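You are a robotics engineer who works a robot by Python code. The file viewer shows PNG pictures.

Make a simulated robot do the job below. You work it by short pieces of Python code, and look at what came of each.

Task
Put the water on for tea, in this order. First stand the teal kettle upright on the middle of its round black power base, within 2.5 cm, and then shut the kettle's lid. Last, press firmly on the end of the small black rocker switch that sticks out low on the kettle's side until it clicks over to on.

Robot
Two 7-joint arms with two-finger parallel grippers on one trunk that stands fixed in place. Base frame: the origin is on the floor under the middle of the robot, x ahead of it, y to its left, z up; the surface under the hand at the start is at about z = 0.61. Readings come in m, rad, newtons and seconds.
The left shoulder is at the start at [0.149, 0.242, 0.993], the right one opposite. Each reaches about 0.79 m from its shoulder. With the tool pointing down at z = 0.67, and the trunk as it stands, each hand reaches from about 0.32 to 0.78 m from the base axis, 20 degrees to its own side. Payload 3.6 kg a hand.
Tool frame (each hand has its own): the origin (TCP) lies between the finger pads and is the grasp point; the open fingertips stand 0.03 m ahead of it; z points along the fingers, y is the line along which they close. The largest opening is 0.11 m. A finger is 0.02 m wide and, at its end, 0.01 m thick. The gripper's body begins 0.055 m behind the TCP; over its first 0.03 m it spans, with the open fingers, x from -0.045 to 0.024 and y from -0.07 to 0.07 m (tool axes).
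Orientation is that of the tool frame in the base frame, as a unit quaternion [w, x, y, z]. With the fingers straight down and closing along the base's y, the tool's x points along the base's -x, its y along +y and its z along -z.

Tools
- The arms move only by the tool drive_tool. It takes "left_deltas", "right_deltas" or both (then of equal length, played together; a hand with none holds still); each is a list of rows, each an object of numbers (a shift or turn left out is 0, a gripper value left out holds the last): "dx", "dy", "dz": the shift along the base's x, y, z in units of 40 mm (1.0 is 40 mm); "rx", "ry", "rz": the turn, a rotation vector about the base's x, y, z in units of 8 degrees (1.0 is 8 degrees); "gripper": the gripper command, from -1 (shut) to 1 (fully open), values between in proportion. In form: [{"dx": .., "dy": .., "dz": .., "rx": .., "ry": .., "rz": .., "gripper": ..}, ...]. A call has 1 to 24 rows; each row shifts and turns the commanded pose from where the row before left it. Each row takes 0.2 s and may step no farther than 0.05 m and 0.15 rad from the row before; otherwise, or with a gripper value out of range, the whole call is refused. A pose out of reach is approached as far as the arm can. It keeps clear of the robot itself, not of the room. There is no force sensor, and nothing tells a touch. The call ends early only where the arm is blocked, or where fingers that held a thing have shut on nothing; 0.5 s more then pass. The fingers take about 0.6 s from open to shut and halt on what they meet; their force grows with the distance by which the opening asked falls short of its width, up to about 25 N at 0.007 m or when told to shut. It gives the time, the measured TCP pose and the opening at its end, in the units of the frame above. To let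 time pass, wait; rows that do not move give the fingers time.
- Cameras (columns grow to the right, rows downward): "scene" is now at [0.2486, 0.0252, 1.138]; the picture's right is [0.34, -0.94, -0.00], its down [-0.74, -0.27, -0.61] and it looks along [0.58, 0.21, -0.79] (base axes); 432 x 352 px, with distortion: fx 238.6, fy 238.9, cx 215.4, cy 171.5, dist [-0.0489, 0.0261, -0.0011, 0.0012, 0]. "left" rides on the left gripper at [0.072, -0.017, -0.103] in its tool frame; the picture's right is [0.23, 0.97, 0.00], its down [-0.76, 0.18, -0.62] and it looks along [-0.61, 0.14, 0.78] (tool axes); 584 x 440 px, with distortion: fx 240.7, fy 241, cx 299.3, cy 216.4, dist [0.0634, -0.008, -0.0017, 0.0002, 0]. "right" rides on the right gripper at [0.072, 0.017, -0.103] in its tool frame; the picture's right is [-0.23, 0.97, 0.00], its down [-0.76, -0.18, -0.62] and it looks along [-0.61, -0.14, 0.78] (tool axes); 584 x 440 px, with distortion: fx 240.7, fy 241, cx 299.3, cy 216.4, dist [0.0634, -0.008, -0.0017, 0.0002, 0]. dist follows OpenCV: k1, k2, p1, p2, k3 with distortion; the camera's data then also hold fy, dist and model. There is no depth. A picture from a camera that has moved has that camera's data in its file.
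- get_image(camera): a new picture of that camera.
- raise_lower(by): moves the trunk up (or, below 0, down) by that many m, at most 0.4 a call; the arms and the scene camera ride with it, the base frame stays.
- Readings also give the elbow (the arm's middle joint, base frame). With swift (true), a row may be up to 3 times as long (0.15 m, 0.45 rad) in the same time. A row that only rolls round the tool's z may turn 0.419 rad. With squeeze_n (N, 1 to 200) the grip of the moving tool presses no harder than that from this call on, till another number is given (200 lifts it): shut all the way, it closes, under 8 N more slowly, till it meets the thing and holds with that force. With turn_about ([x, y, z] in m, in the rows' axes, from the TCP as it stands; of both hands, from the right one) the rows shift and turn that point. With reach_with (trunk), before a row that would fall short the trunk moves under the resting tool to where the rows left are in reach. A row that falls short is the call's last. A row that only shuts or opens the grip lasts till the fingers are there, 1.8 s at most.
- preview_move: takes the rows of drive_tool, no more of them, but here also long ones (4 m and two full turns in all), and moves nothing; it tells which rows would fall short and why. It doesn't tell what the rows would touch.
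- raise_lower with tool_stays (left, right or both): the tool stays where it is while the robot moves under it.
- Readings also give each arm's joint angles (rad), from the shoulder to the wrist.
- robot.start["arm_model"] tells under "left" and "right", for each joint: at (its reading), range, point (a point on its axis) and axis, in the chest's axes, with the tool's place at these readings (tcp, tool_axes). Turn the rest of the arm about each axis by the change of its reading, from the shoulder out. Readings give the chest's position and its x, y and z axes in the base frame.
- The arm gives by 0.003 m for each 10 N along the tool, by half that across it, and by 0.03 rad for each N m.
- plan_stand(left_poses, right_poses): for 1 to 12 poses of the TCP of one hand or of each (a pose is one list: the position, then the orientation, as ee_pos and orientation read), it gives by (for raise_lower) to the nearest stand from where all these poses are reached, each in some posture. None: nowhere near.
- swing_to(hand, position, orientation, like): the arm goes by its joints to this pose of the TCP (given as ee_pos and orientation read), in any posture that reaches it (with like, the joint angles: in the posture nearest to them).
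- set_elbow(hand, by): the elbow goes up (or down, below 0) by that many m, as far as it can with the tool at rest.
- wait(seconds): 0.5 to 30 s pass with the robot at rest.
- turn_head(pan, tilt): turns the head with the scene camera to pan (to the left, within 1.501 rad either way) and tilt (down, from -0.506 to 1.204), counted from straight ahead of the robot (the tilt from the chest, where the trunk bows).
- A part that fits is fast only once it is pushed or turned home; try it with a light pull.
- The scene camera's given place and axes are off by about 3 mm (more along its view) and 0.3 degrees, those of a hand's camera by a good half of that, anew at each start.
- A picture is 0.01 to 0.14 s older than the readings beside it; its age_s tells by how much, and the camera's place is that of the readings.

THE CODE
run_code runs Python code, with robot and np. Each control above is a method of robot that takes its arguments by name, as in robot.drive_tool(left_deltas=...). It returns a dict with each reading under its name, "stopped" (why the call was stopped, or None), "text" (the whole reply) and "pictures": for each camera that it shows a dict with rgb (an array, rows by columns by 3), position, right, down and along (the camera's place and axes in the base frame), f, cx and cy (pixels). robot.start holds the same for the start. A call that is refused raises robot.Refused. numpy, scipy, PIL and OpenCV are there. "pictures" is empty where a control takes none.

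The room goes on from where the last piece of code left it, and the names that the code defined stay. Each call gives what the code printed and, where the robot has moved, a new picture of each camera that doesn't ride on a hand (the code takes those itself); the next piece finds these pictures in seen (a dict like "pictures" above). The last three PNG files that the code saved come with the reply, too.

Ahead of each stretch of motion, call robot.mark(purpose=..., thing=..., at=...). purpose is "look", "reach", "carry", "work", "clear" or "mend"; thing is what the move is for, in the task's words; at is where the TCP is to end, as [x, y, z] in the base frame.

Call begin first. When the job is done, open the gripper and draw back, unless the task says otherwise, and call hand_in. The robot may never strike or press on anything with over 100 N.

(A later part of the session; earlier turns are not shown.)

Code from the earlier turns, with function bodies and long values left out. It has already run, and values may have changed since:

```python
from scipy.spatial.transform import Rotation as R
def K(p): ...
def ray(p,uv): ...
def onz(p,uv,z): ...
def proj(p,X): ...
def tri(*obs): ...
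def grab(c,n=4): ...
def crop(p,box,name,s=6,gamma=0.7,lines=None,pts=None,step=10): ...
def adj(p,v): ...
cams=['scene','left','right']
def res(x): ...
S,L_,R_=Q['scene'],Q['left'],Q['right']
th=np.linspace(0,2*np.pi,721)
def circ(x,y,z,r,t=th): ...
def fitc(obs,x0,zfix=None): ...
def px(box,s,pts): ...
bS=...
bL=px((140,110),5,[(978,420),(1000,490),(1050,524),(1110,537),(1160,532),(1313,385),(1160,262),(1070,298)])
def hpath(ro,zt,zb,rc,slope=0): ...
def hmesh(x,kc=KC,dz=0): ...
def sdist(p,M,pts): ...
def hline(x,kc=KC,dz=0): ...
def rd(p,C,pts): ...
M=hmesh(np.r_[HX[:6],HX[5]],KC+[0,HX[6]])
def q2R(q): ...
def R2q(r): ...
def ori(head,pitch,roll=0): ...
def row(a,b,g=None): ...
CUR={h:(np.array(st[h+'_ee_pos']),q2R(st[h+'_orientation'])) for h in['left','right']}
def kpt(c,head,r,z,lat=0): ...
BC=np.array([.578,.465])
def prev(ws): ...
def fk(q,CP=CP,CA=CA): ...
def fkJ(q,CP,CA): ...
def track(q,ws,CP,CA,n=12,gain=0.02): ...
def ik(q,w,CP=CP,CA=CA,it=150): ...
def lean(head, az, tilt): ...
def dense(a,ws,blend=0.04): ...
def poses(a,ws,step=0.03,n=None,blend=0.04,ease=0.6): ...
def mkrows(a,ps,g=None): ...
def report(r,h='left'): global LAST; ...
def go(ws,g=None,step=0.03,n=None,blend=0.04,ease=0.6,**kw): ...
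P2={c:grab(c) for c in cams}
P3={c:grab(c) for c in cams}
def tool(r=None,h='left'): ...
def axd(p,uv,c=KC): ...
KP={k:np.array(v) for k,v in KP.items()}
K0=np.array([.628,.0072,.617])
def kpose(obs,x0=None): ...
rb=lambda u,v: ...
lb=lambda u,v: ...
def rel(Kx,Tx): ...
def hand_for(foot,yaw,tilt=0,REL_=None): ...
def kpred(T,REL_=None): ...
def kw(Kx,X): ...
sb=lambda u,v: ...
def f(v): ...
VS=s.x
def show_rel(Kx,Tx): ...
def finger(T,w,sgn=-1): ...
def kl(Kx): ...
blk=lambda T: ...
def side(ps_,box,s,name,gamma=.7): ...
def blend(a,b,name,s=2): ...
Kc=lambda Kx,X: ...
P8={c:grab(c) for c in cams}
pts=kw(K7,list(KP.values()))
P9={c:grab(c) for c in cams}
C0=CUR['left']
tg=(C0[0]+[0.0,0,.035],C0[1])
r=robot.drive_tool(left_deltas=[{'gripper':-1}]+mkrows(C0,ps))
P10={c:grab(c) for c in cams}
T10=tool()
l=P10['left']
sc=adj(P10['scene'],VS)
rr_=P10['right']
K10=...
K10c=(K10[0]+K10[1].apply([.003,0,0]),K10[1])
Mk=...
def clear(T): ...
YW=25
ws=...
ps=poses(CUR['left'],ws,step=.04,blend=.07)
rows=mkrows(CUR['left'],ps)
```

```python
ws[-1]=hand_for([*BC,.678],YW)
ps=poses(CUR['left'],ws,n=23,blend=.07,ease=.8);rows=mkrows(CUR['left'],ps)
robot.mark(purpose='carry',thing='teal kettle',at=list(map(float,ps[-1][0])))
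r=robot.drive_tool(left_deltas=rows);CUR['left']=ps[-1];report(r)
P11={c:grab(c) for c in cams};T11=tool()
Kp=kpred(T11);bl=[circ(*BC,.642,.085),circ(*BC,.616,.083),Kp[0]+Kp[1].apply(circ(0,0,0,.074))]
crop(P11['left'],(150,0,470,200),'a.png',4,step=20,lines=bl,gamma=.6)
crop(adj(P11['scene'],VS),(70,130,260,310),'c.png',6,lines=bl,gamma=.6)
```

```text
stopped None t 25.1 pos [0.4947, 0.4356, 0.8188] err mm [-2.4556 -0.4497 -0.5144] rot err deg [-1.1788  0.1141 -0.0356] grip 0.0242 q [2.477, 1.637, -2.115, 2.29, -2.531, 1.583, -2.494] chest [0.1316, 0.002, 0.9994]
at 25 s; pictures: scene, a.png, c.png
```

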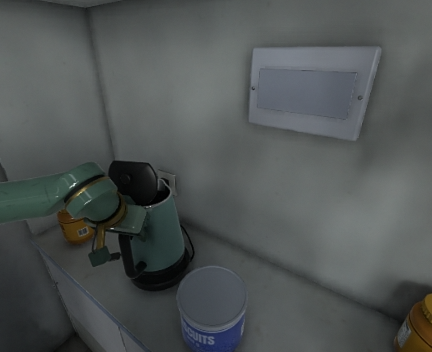

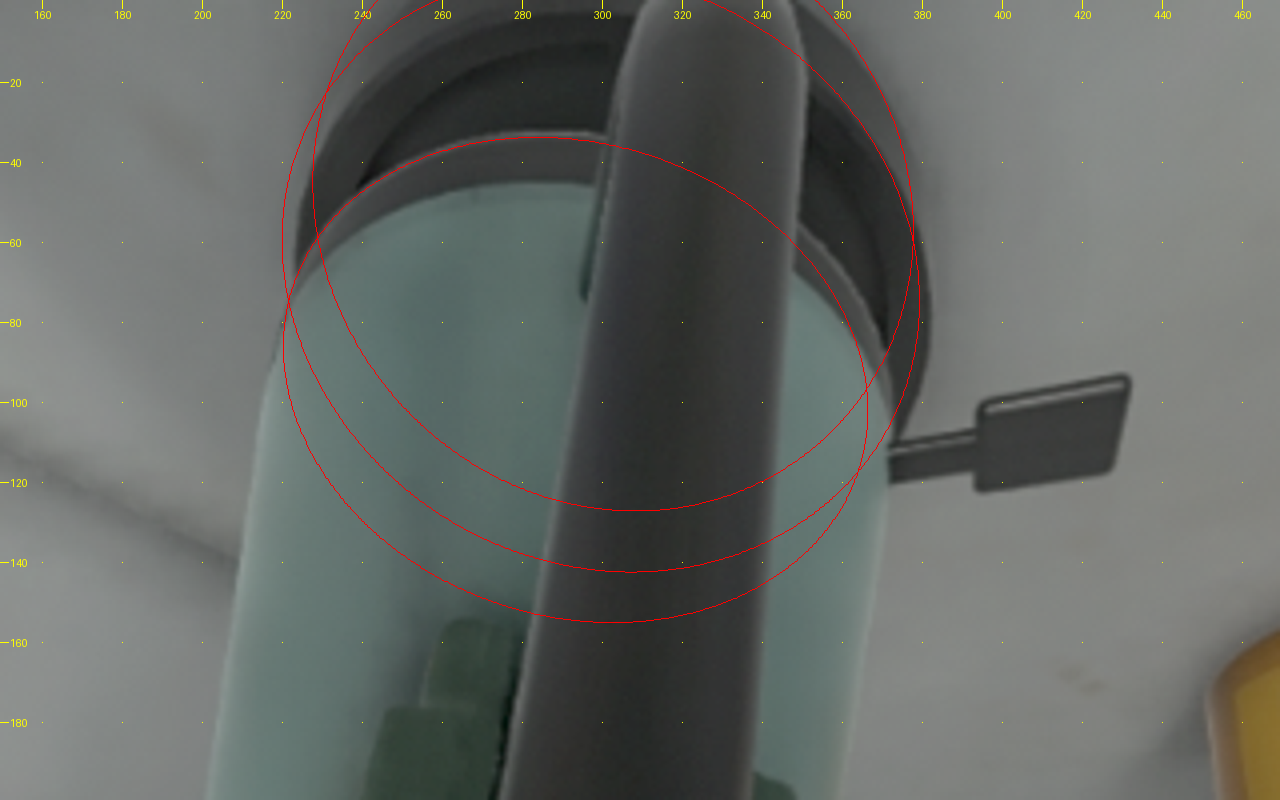

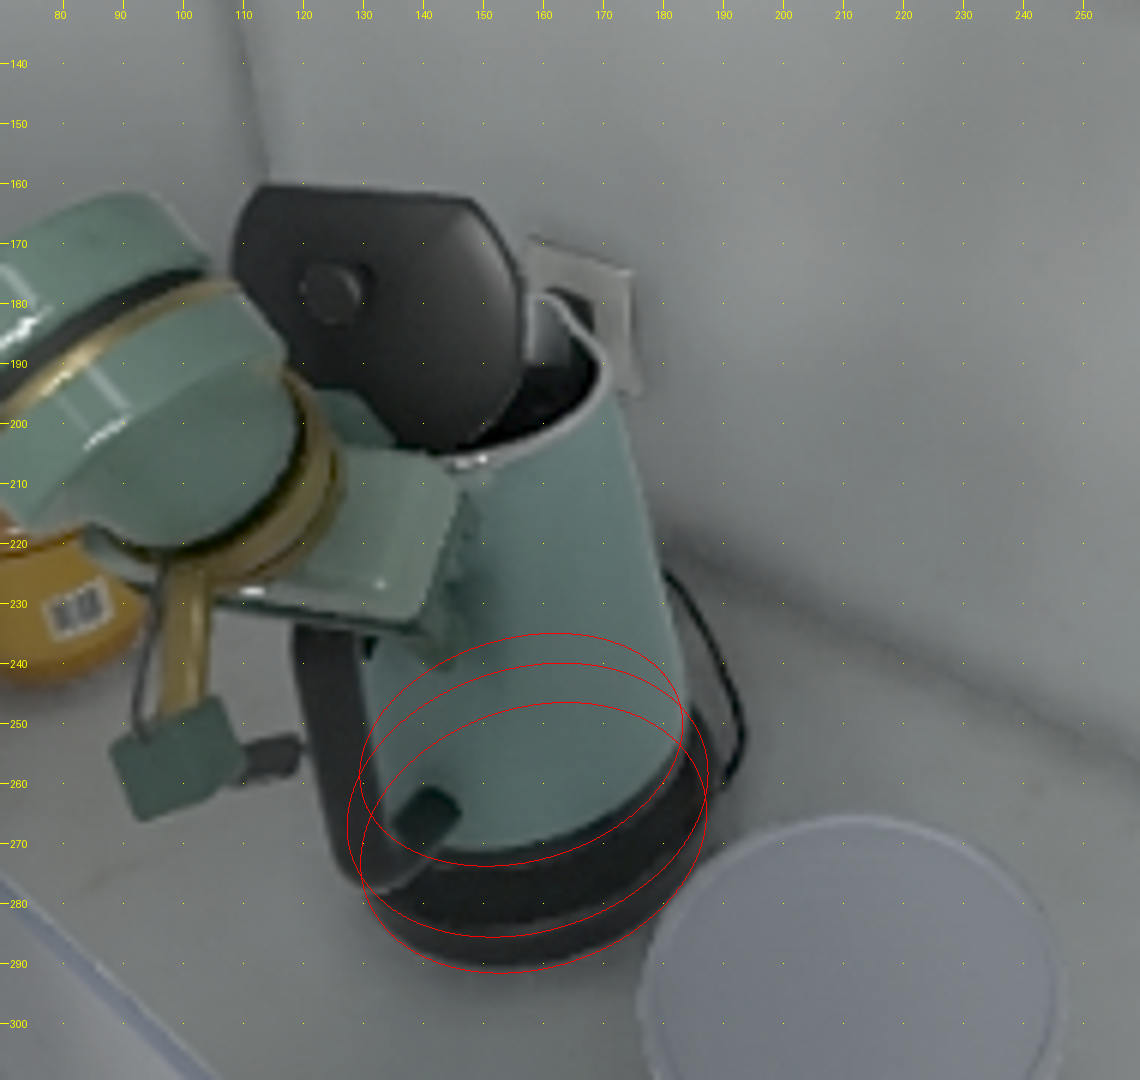

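```python
def enh(p,lo,hi):
    q=dict(p);q['rgb']=np.clip((p['rgb'].astype(float)-lo)/(hi-lo)*255,0,255).astype(np.uint8);return q
L11=P11['left'];S11=adj(P11['scene'],VS)
crop(enh(L11,0,90),(200,0,400,120),'a.png',6,gamma=.8)
crop(enh(P3['scene'],0,80),(115,230,205,300),'b.png',12,gamma=.7)
crop(enh(P11['scene'],0,80),(115,230,205,300),'c.png',12,gamma=.7)
```

```text
at 25 s; pictures: a.png, b.png, c.png
```

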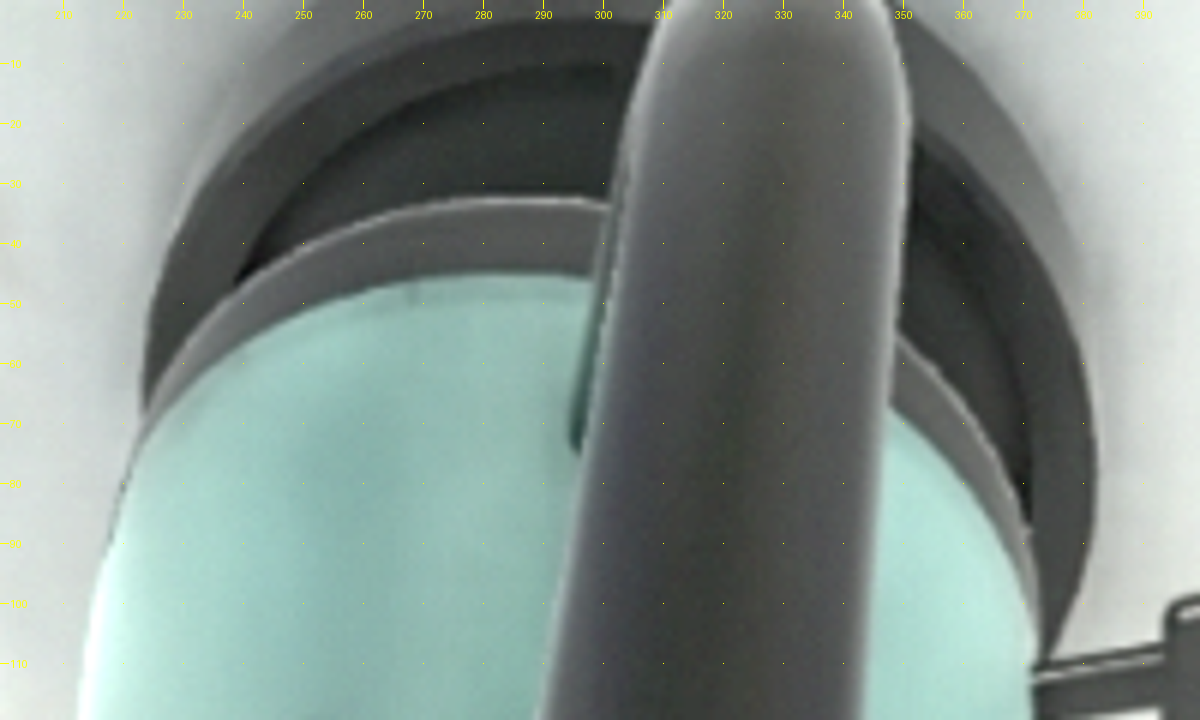

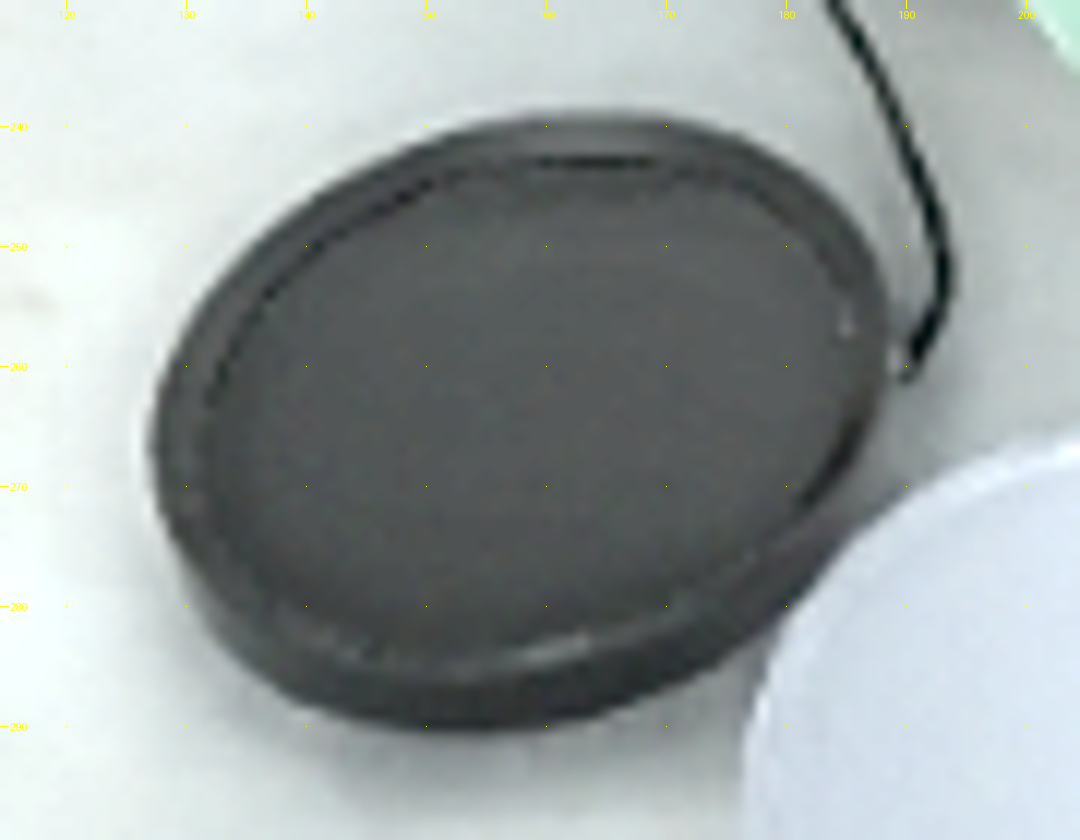

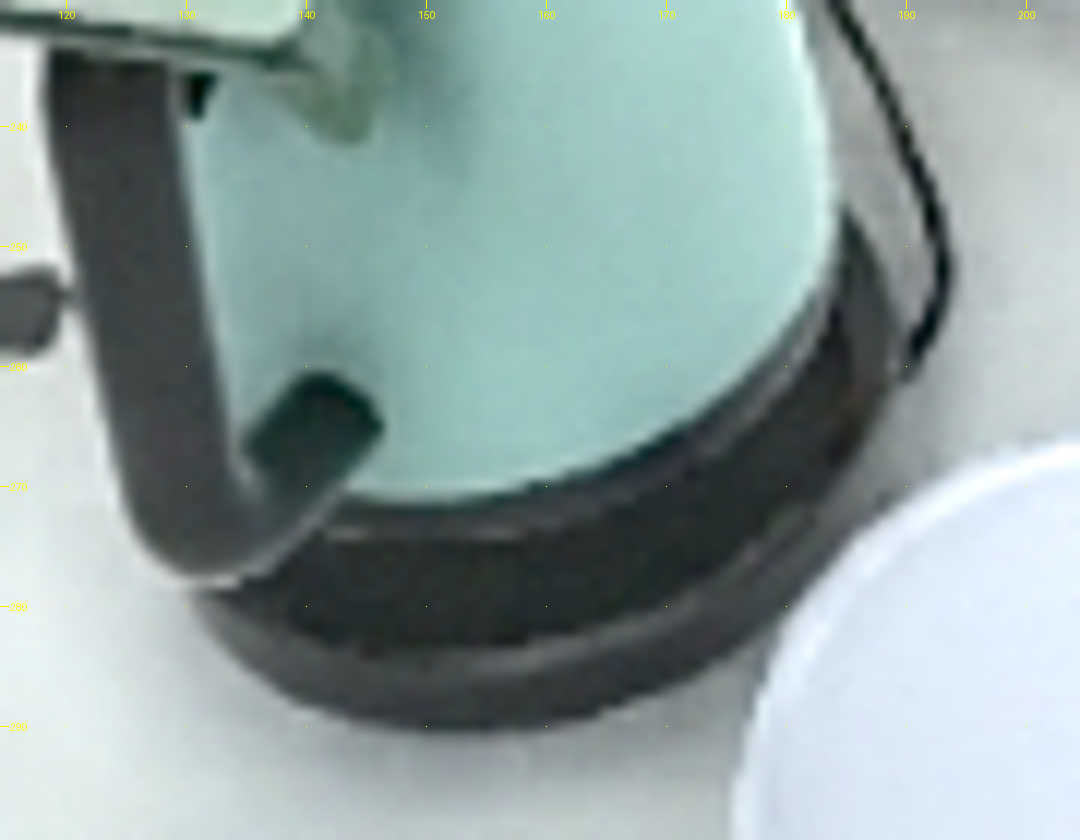

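```python
A_=lambda pts:px((200,0),6,pts);B_=lambda pts:px((115,230),12,pts)
oL=A_([(143,390),(150,310),(185,220),(250,135),(350,65),(450,30),(550,18),(640,22),(925,128),(1000,205),(1060,305),(1092,410),(1098,500),(1085,580),(1062,640)])
iL=A_([(237,275),(280,200),(350,130),(430,88),(520,65),(610,62),(930,215),(990,300),(1025,400),(1032,490)])
oS=B_([(148,440),(170,340),(250,235),(380,150),(500,115),(610,106),(730,122),(830,190),(882,280),(892,350)])
S3=adj(P3['scene'],VS)
o2=px((340,125),10,[(400,798),(470,798),(580,775),(700,715),(810,625),(880,520),(907,420),(885,330)])
print('outer',fitc([(L11,oL),(S3,oS)],[.58,.465,.64,.085]))
print('outer all',fitc([(L11,oL),(S3,oS),(P2['left'],o2),(S,bS[:8]),(L_,bL[1:6])],[.58,.465,.64,.085]))
for z in(.632,.636,.64): print(z,fitc([(L11,oL)],[.58,.465,z,.085],z)[0],fitc([(L11,iL)],[.58,.465,z,.075],z)[0],fitc([(S3,oS)],[.58,.465,z,.085],z)[0])
fL=A_([(165,380),(220,305),(300,245),(400,208),(500,196),(600,201),(900,332),(960,395),(1010,480)])
fS=B_([(335,535),(420,540),(510,535),(600,510),(700,455),(780,385),(825,310)])
print('foot',fitc([(L11,fL),(S11,fS)],[.58,.465,.678,.074]))
for z in(.674,.678,.682): print(z,fitc([(L11,fL)],[.58,.465,z,.074],z)[0],fitc([(S11,fS)],[.58,.465,z,.074],z)[0])
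sb2=lambda u,v:px((70,130),6,[(u,v)])[0];lb2=lambda u,v:px((150,0),4,[(u,v)])[0]
K11=kpose([(L11,'sw1',lb2(1131,377)),(L11,'sw2',lb2(1113,472)),(L11,'sw3',lb2(974,492)),(L11,'sw4',lb2(977,404)),(S11,'lidL',sb2(262,184)),(S11,'lidR',sb2(472,199)),(S11,'knob',sb2(331,292))],np.r_[Kp[0],Kp[1].as_rotvec()])
print(Kp[0],Kp[1].apply([0,0,1]))
```

```text
outer (array([0.5874, 0.4743, 0.6349, 0.0894]), array([ 0.1,  0.7,  0.5,  0.2, -0.2, -0.7, -1. , -1.1,  0.7,  0.6,  0.4,  0.2,  0.2, -0.1, -0.4,  0.3,  0.4, -0.2, -0.1, -1. , -0.6,  1.7, -0.4, -0.7,  0.5,
        0. ]))
outer all (array([0.5832, 0.4702, 0.6386, 0.0868]), array([-0.9, -0.6, -0.9, -1.4, -1.8, -2.2, -2.4, -2.2,  0.5,  0.9,  1.3,  1.7,  2.2,  2.4,  2.4,  1.6,  2.4,  2.7,  3.6,  3.1,  3.6,  5.7,  3.1,  2.1,  2.6,
       -1.1, -2.3, -4.3, -7.2, -6.7, -4.6, -1.3,  0.5,  1. , -0.2, -0.5,  0.4,  1.2,  0.3,  0.1,  2.2,  2. , -1.7, -3. , -3.8, -0.9,  0. ]))
0.632 [0.5902 0.4757 0.632  0.0908] [0.583  0.4715 0.632  0.077 ] [0.5889 0.4764 0.632  0.0901]
0.636 [0.5869 0.4741 0.636  0.0893] [0.5799 0.47   0.636  0.0758] [0.5864 0.4732 0.636  0.0894]
0.64 [0.5837 0.4724 0.64   0.0878] [0.5768 0.4684 0.64   0.0745] [0.5839 0.47   0.64   0.0888]
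foot (array([0.5777, 0.467 , 0.6747, 0.0789]), array([-0.1,  0.1,  0.2,  0. , -0.3, -0.3,  0.1,  0.1, -0.3,  0.8, -0.4,  0.3,  0.2, -0.6, -0. ,  0.3,  0. ]))
0.674 [0.5786 0.4673 0.674  0.0793] [0.5787 0.4694 0.674  0.0807]
0.678 [0.5749 0.4655 0.678  0.0777] [0.5761 0.4661 0.678  0.0801]
0.682 [0.5712 0.4637 0.682  0.0761] [0.5736 0.4627 0.682  0.0794]
foot [0.5701 0.46   0.6783] rot [-0.5074  0.2323 25.2137] up [0.002  0.0095 1.    ] lowest 0.6775544806509224 [ 0.7  0.3  0.2 -0.6 -0.4 -0.  -0.6  0.4  0.3 -0.1 -0.8  0.3  0.5  0. ]
[0.5753 0.4616 0.6768] [0.002  0.0206 0.9998]
at 25 s; pictures: none, as the robot has not moved
```

```python
C0=CUR['left'];ft0=np.array([.577,.4665,.676]);Rc=R.from_euler('x',0.5,degrees=True)
mv=lambda d:(ft0+Rc.apply(C0[0]-ft0)+d,Rc*C0[1])
tg=mv(np.array([.0092,.007,-.046]))
robot.mark(purpose='carry',thing='teal kettle',at=list(map(float,tg[0])))
r=go([mv(np.array([.0092,.007,-.022])),tg],n=6,ease=1.0)
P12={c:grab(c) for c in cams};T12=tool()
crop(enh(P12['left'],0,110),(190,0,450,140),'a.png',5,gamma=.8)
crop(enh(P12['scene'],0,90),(100,230,205,300),'c.png',11,gamma=.7)
blend(P11['left'],P12['left'],'b.png')
```

```text
stopped None t 26.7 pos [0.5042, 0.4422, 0.7729] err mm [-2.1556  0.3998 -0.1432] rot err deg [-0.4351 -0.0033 -0.0631] grip 0.0242 q [2.367, 1.59, -2.19, 2.234, -2.595, 1.407, -2.358] chest [0.1316, 0.002, 0.9993]
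at 27 s; pictures: scene, a.png, c.png, b.png
```

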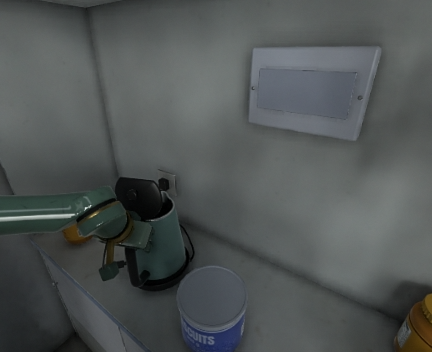

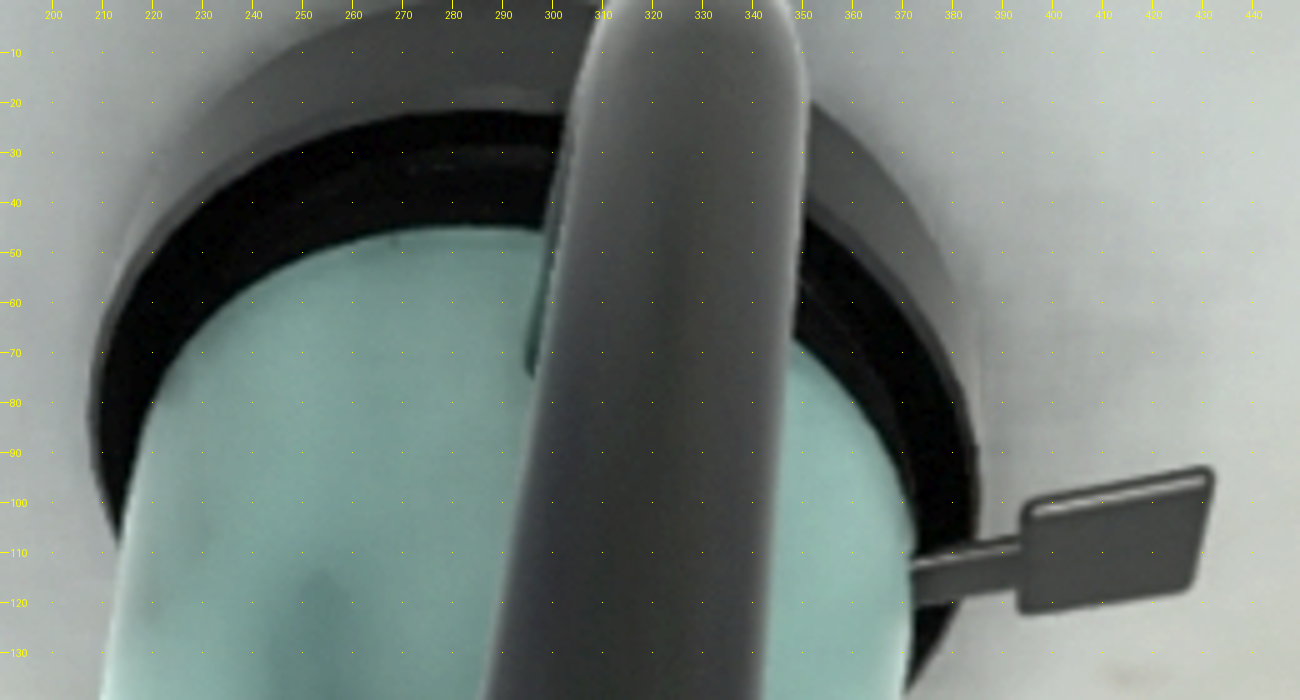

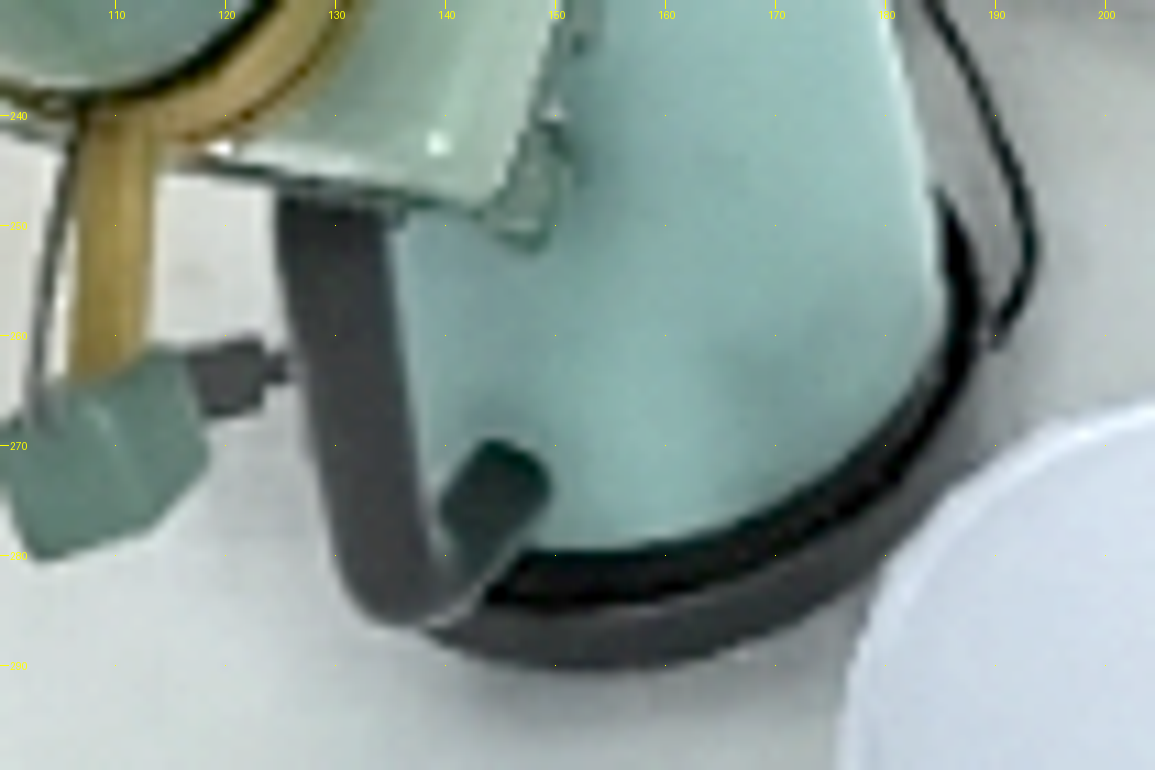

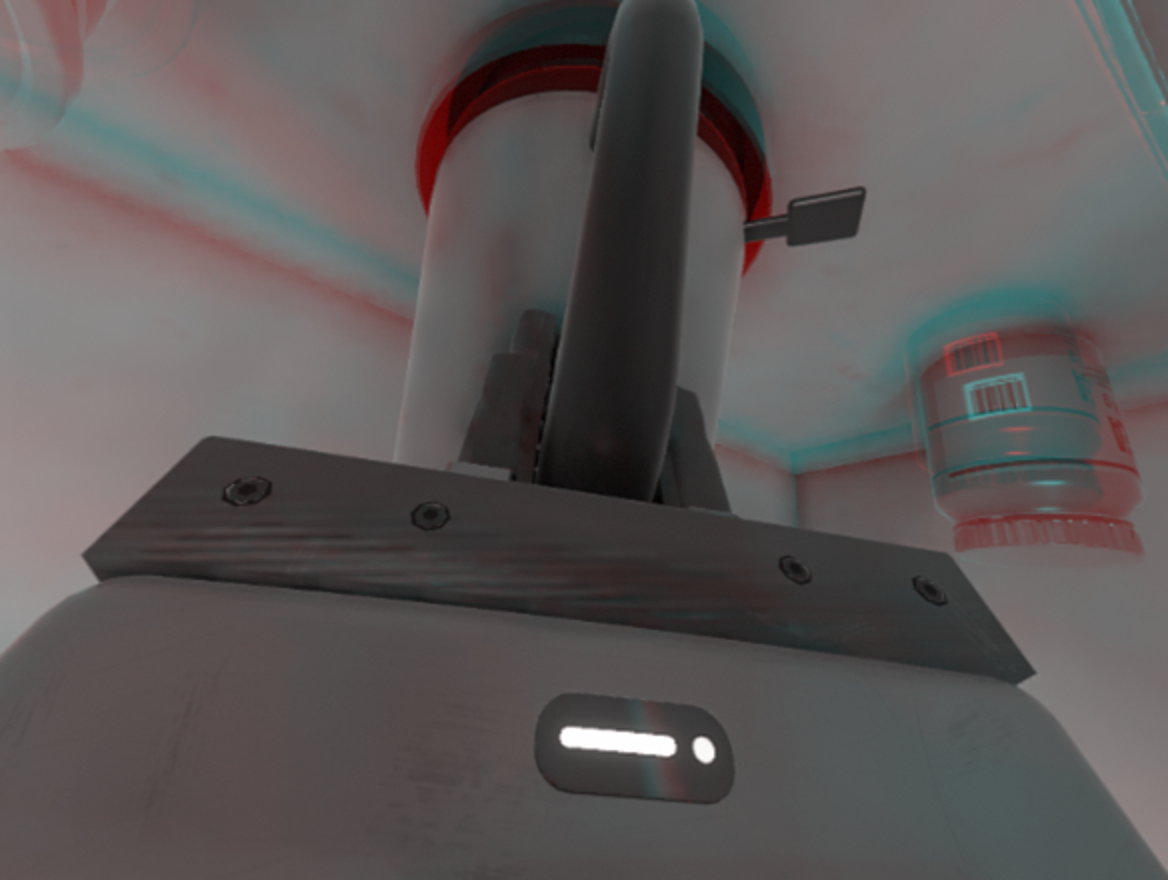

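```python
tg=(CUR['left'][0]+[0,0,-.004],CUR['left'][1])
robot.mark(purpose='carry',thing='teal kettle',at=list(map(float,tg[0])))
r=go([tg],n=2)
P13={c:grab(c) for c in cams};T13=tool()
crop(enh(P13['left'],0,110),(190,0,450,140),'a.png',5,gamma=.8)
blend(P12['left'],P13['left'],'b.png')
```

```text
stopped None t 27.6 pos [0.5044, 0.4414, 0.7722] err mm [-1.9556 -0.4002  3.1568] rot err deg [-0.4794 -0.4946  0.011 ] grip 0.0242 q [2.36, 1.592, -2.192, 2.238, -2.608, 1.396, -2.342] chest [0.1323, 0.0013, 0.9981]
at 28 s; pictures: scene, a.png, b.png
```

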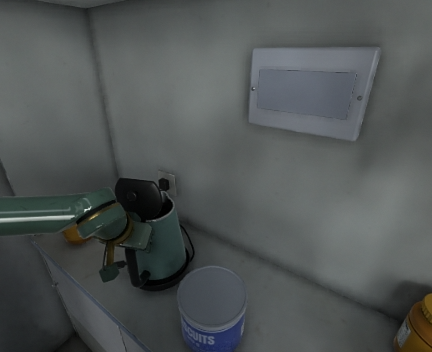

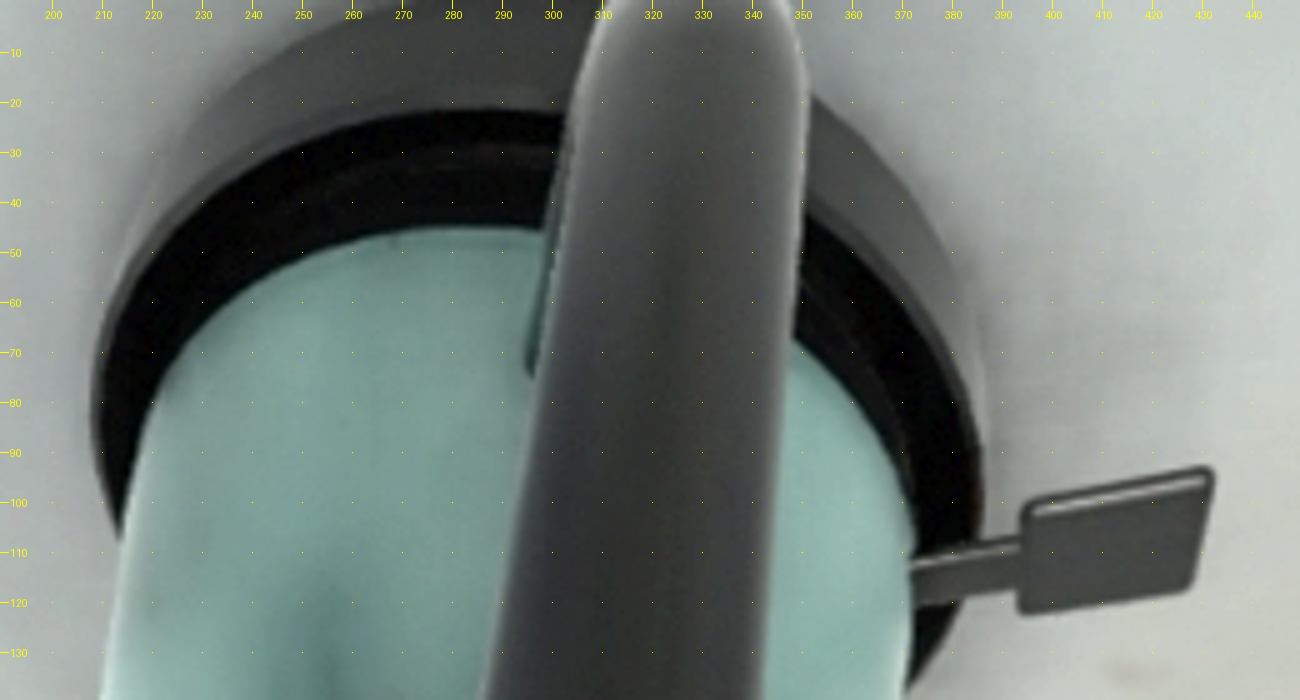

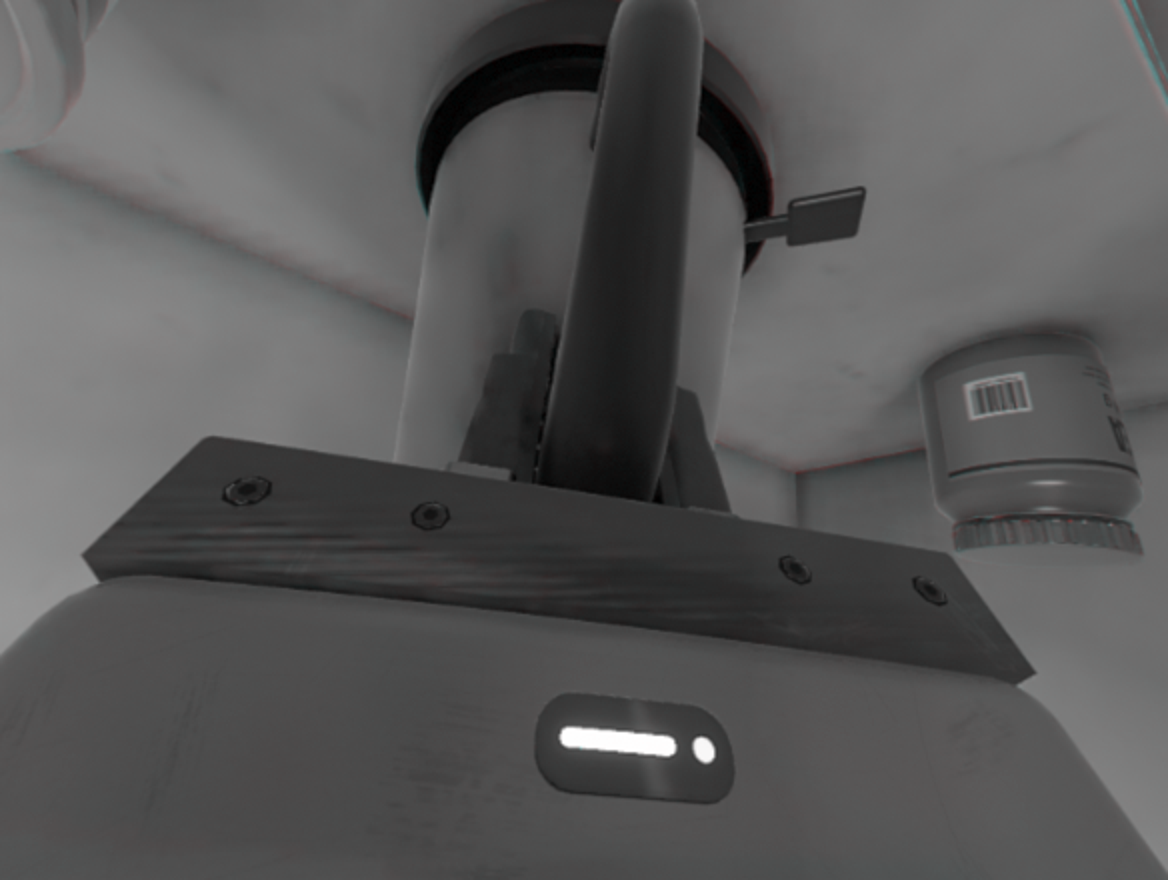

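```python
KB=np.array([.5865,.4735]);HB=20.7
C0=CUR['left'];print(C0[0],kpt(KB,HB,.086,.77))
w1=(C0[0]+C0[1].apply([0,0,-.06]),C0[1]);tg=(kpt(KB,HB,.113,.938),ori(HB,60))
ps=poses(C0,[w1,tg],step=.035,ease=1.0)
rows=[dict(dz=.05,gripper=-.09)]+mkrows((C0[0]+[0,0,.002],C0[1]),ps)
t=robot.preview_move(left_deltas=rows)['text'];print(t)
if 'every row' in t:
    robot.mark(purpose='clear',thing='teal kettle',at=list(map(float,tg[0])))
    r=robot.drive_tool(left_deltas=rows);CUR['left']=tg;report(r)
    P14={c:grab(c) for c in cams};T14=tool()
    crop(P14['left'],(0,0,584,440),'a.png',2,step=50,gamma=.6)
    crop(P14['scene'],(70,130,260,310),'c.png',6,gamma=.6)
```

```text
[0.5064 0.4418 0.769 ] [0.5061 0.4431 0.77  ]
every row is in reach
stopped None t 30.6 pos [0.4802, 0.4334, 0.9372] err mm [-0.5948 -0.1573 -0.8   ] rot err deg [-0.0283  0.0569  0.2899] grip 0.0499 q [2.522, 1.595, -1.721, 2.26, -2.419, 2.004, -2.822] chest [0.1321, 0.0011, 0.998]
at 31 s; pictures: scene, a.png, c.png
```

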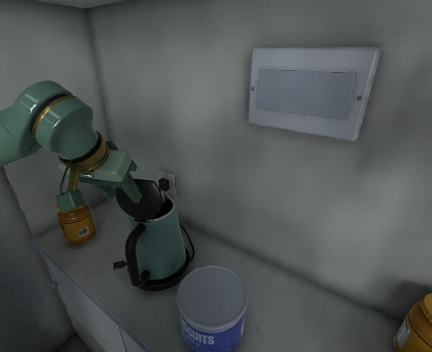

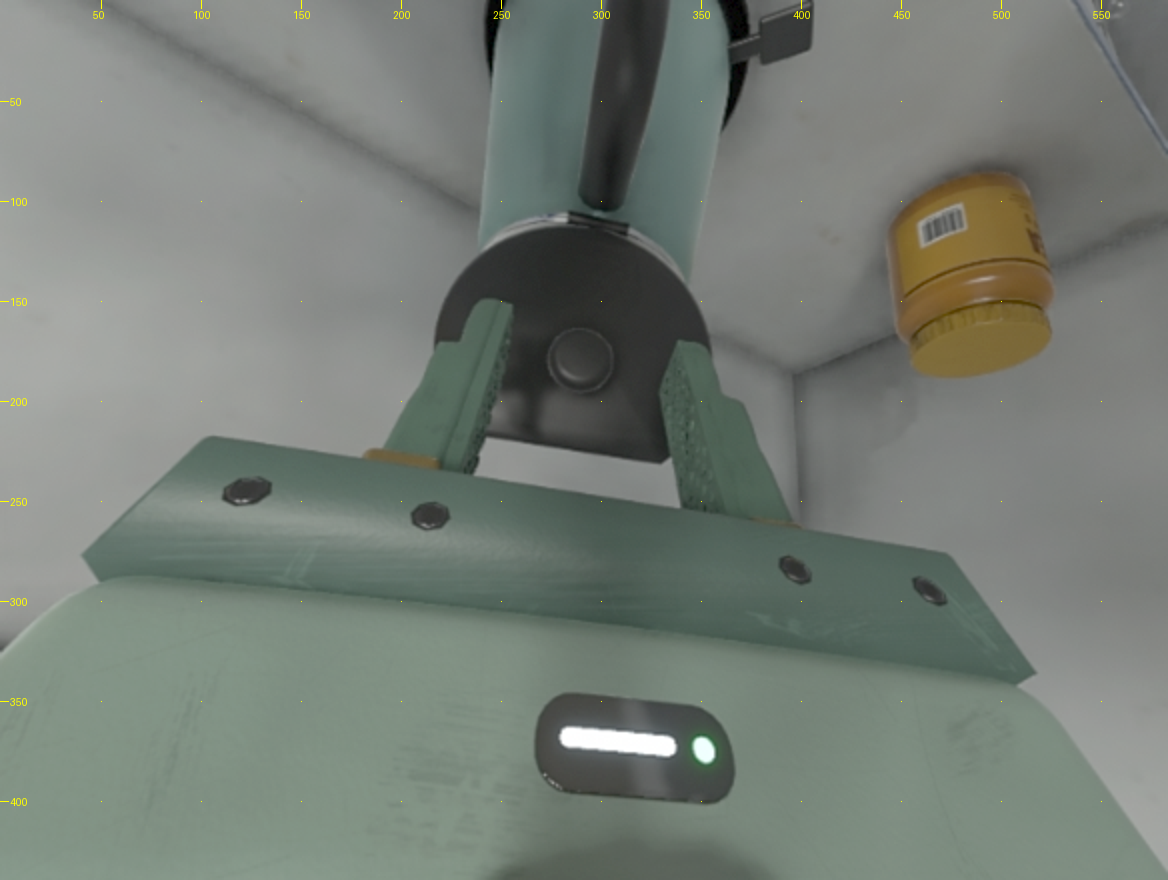

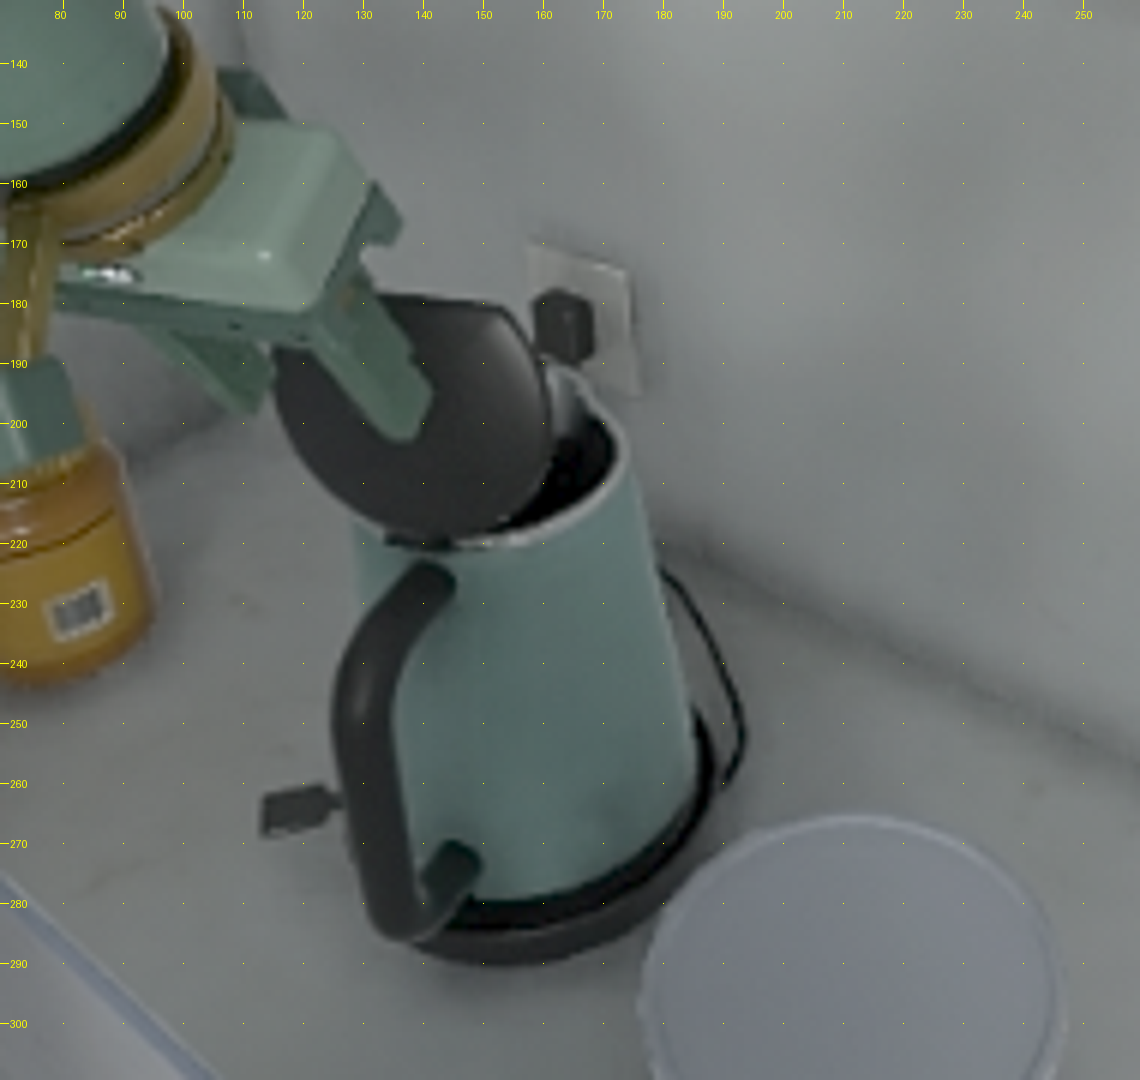

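```python
l=P14['left'];sc=adj(P14['scene'],VS)
K14=kpose([(l,'sw2',lb(811,49)),(l,'sw3',lb(761,64)),(l,'hinge',lb(628,231)),(l,'knob',lb(581,360)),(l,'lidL',lb(664,463)),(l,'root',lb(599,210)),(sc,'lidR',sb2(503,307)),(sc,'hinge',sb2(385,539)),(sc,'sw2',sb2(261,796)),(sc,'sw1',sb2(263,837))],np.r_[KB,.63,0,0,.44])
def kf(X):
    h=np.radians(HB);d=np.array(X)[:2]-KB;return np.array([-d@[np.cos(h),np.sin(h)],d@[-np.sin(h),np.cos(h)],X[2]])
for n in KP:print(n,kf(kw(K14,KP[n])))
print('tri hinge',kf(tri((l,lb(628,231)),(sc,sb2(385,539)))[0]),kf(tri((l,lb(568,218)),(sc,sb2(450,545)))[0]))
print('tri sw2',kf(tri((l,lb(811,49)),(sc,sb2(261,796)),(P13['left'],lb(857,237)))[0]))
rimS=px((70,130),6,[(470,541),(520,535),(570,515),(605,485),(622,450),(610,418)])
for z in(.82,.825):print(fitc([(sc,rimS)],[*KB,z,.058],z))
crop(enh(l,0,140),(200,85,380,245),'a.png',6)
```

```text
foot [0.5881 0.476  0.6314] rot [ 0.0033 -0.6047 28.3049] up [-0.0101 -0.0026  0.9999] lowest 0.6306411119438485 [ 0.2 -0.8  0.   0.7  0.1 -1.2  0.   0.5 -0.4 -0.3  0.7 -0.1 -0.5 -1.4  1.2 -0.5  0.4 -0.4  0.2 -0.9]
sw1 [0.0739 0.0979 0.6505]
sw2 [0.0554 0.1105 0.652 ]
sw3 [0.0407 0.0862 0.6541]
sw4 [0.0585 0.0736 0.6515]
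hinge [0.0595 0.0116 0.8238]
knob [ 0.0708 -0.0021  0.9022]
lidL [0.0461 0.0399 0.9269]
lidR [ 0.0443 -0.0411  0.9296]
root [ 0.0558 -0.0018  0.8133]
tri hinge [0.0631 0.0114 0.8269] [ 0.0612 -0.0157  0.827 ]
tri sw2 [0.0544 0.1118 0.6502]
(array([0.5893, 0.4778, 0.82  , 0.0587]), array([-0.7,  0.8,  0.6, -0.8, -0.2,  0.3,  0. ]))
(array([0.5846, 0.4718, 0.825 , 0.0578]), array([-0.7,  0.8,  0.6, -0.8, -0.2,  0.3,  0. ]))
at 31 s; pictures: a.png
```

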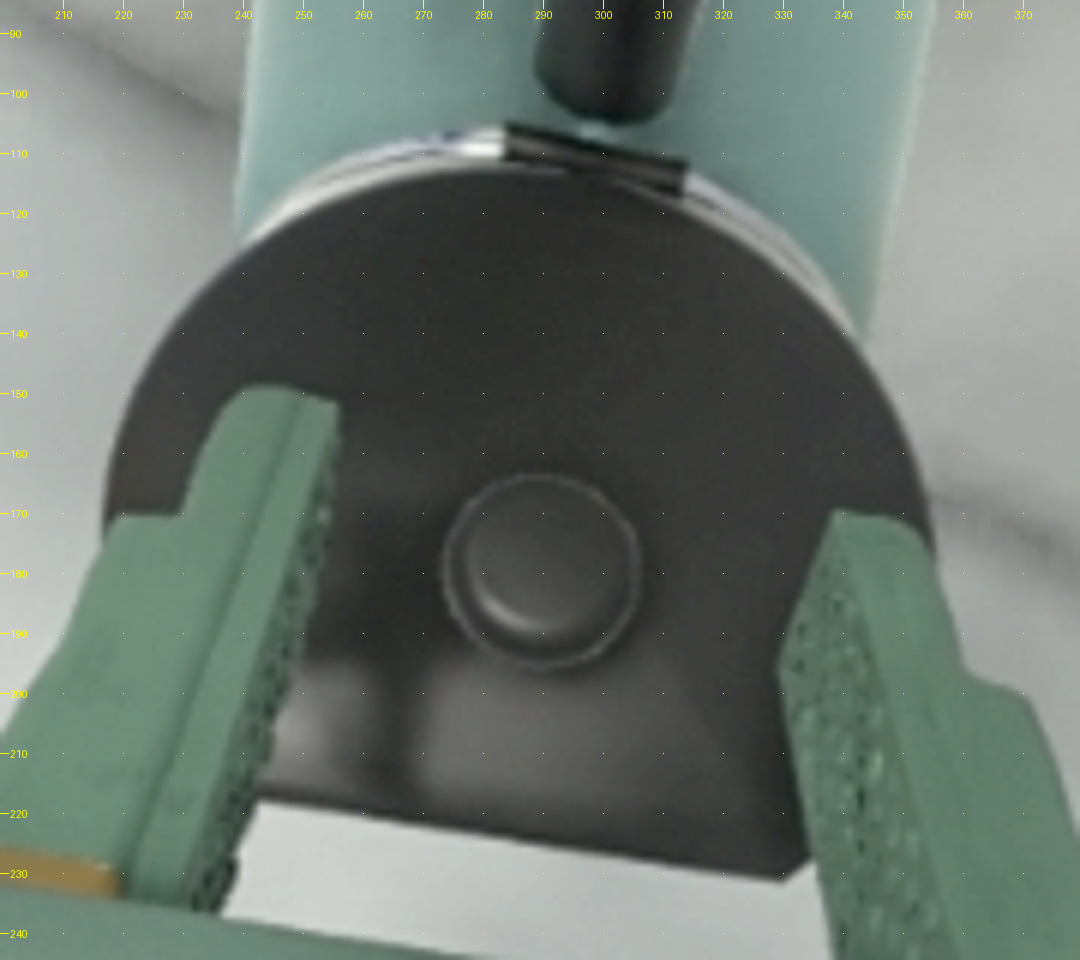

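```python
Ro=ori(23,60)
def lidpose(al,along=.08,h0=.015):
    a=np.radians(al);h=h0+.01*abs(np.sin(a-np.radians(30)))
    tip=kpt(KB,HB,.061-along*np.cos(a)+h*np.sin(a),.825+along*np.sin(a)+h*np.cos(a),lat=0.0)
    return tip-Ro.apply([0,0,.03]),Ro
ws=[lidpose(a) for a in(68,55,42,30,18,8,2)]
print([kf(w[0]) for w in ws])
robot.mark(purpose='work',thing="kettle's lid",at=list(map(float,ws[-1][0])))
r=go(ws,n=12,ease=.8)
P15={c:grab(c) for c in cams};T15=tool()
crop(P15['left'],(0,0,584,440),'a.png',2,step=50,gamma=.6)
crop(P15['scene'],(90,150,230,300),'c.png',7,gamma=.6)
```

```text
[array([ 0.0656, -0.0006,  0.9331]), array([ 0.0459, -0.0006,  0.9275]), array([ 0.028 , -0.0006,  0.9172]), array([ 0.0142, -0.0006,  0.904 ]), array([ 0.0052, -0.0006,  0.8919]), array([-0.0006, -0.0006,  0.8807]), array([-0.0033, -0.0006,  0.8735])]
stopped None t 33.3 pos [0.5893, 0.4752, 0.8734] err mm [-0.4773  1.1051 -0.0554] rot err deg [-0.304   0.1356 -0.1386] grip 0.0499 q [2.26, 1.382, -1.782, 1.854, -2.349, 1.569, -2.7] chest [0.1322, 0.0011, 0.998]
at 33 s; pictures: scene, a.png, c.png
```

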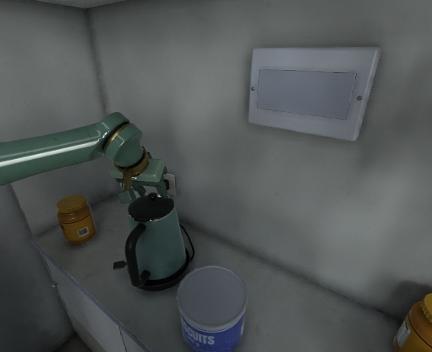

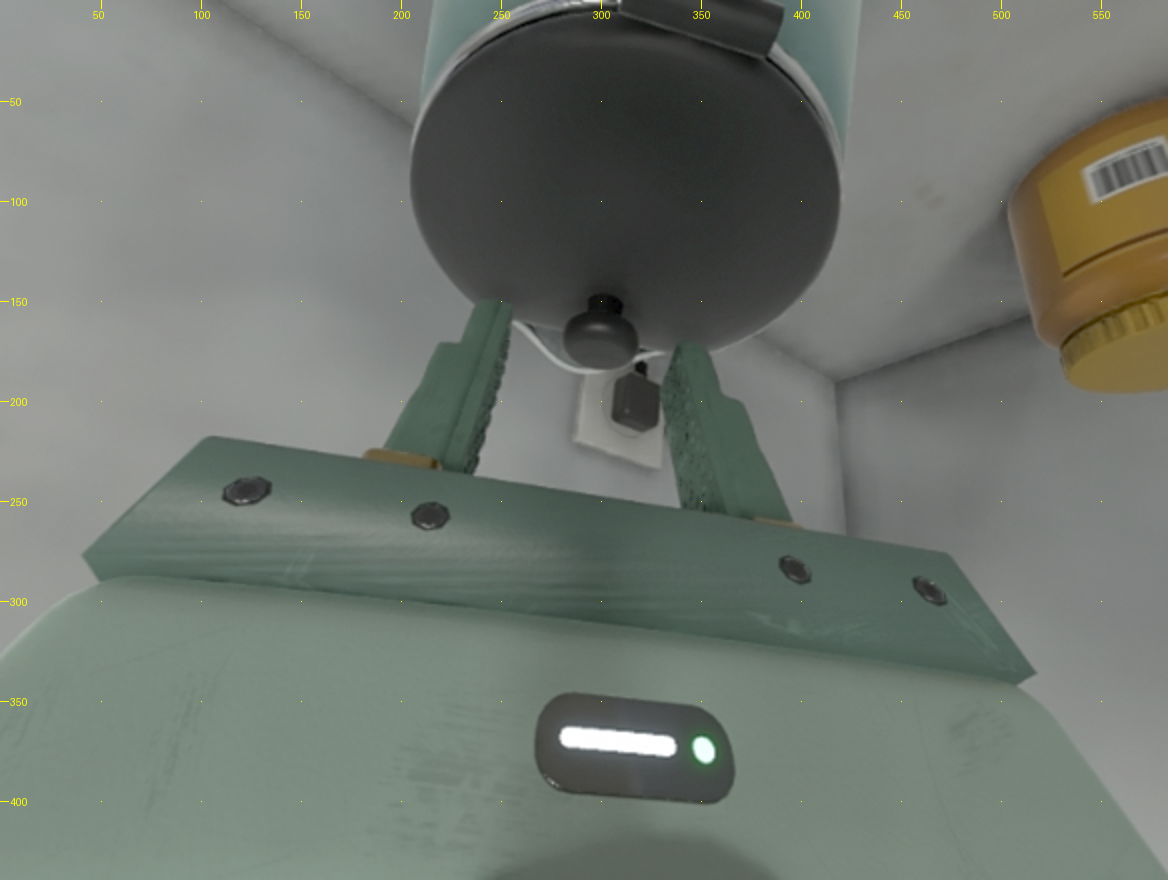

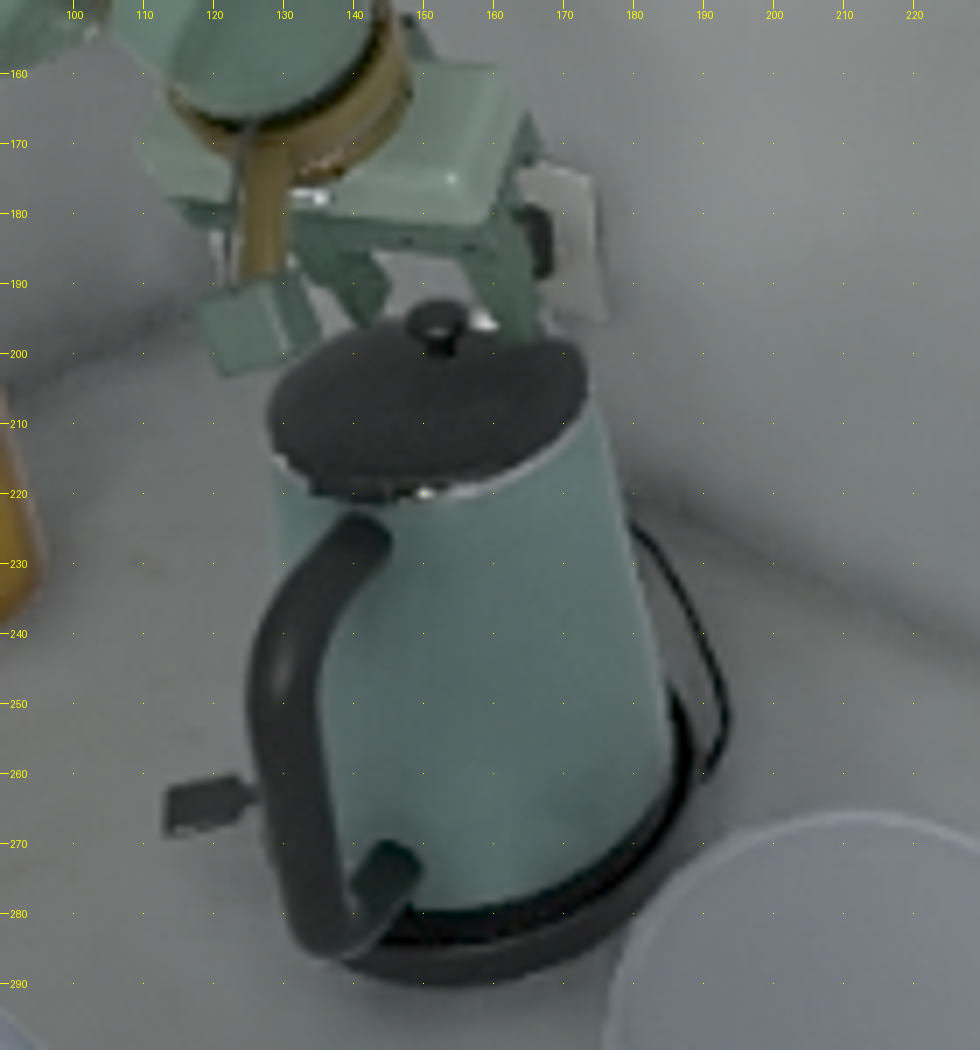

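```python
print(kf(tri((P15['left'],lb(601,340)),(adj(P15['scene'],VS),px((90,150),7,[(437,320)])[0]))[0]))
tg=(CUR['left'][0]+[0,0,-.009],CUR['left'][1])
robot.mark(purpose='work',thing="kettle's lid",at=list(map(float,tg[0])))
r=go([tg],n=3)
P16={c:grab(c) for c in cams};T16=tool()
crop(P16['left'],(150,0,470,220),'a.png',3,step=50,gamma=.6)
side([P15['scene'],P16['scene']],(110,175,190,235),8,'c.png',.6)
```

```text
[-0.012  -0.0003  0.8485]
stopped None t 34.3 pos [0.5908, 0.4762, 0.8647] err mm [1.0227 2.1051 0.2446] rot err deg [-0.2818  0.0271 -0.1445] grip 0.0499 q [2.239, 1.386, -1.787, 1.862, -2.354, 1.543, -2.677] chest [0.1322, 0.001, 0.998]
at 34 s; pictures: scene, a.png, c.png
```

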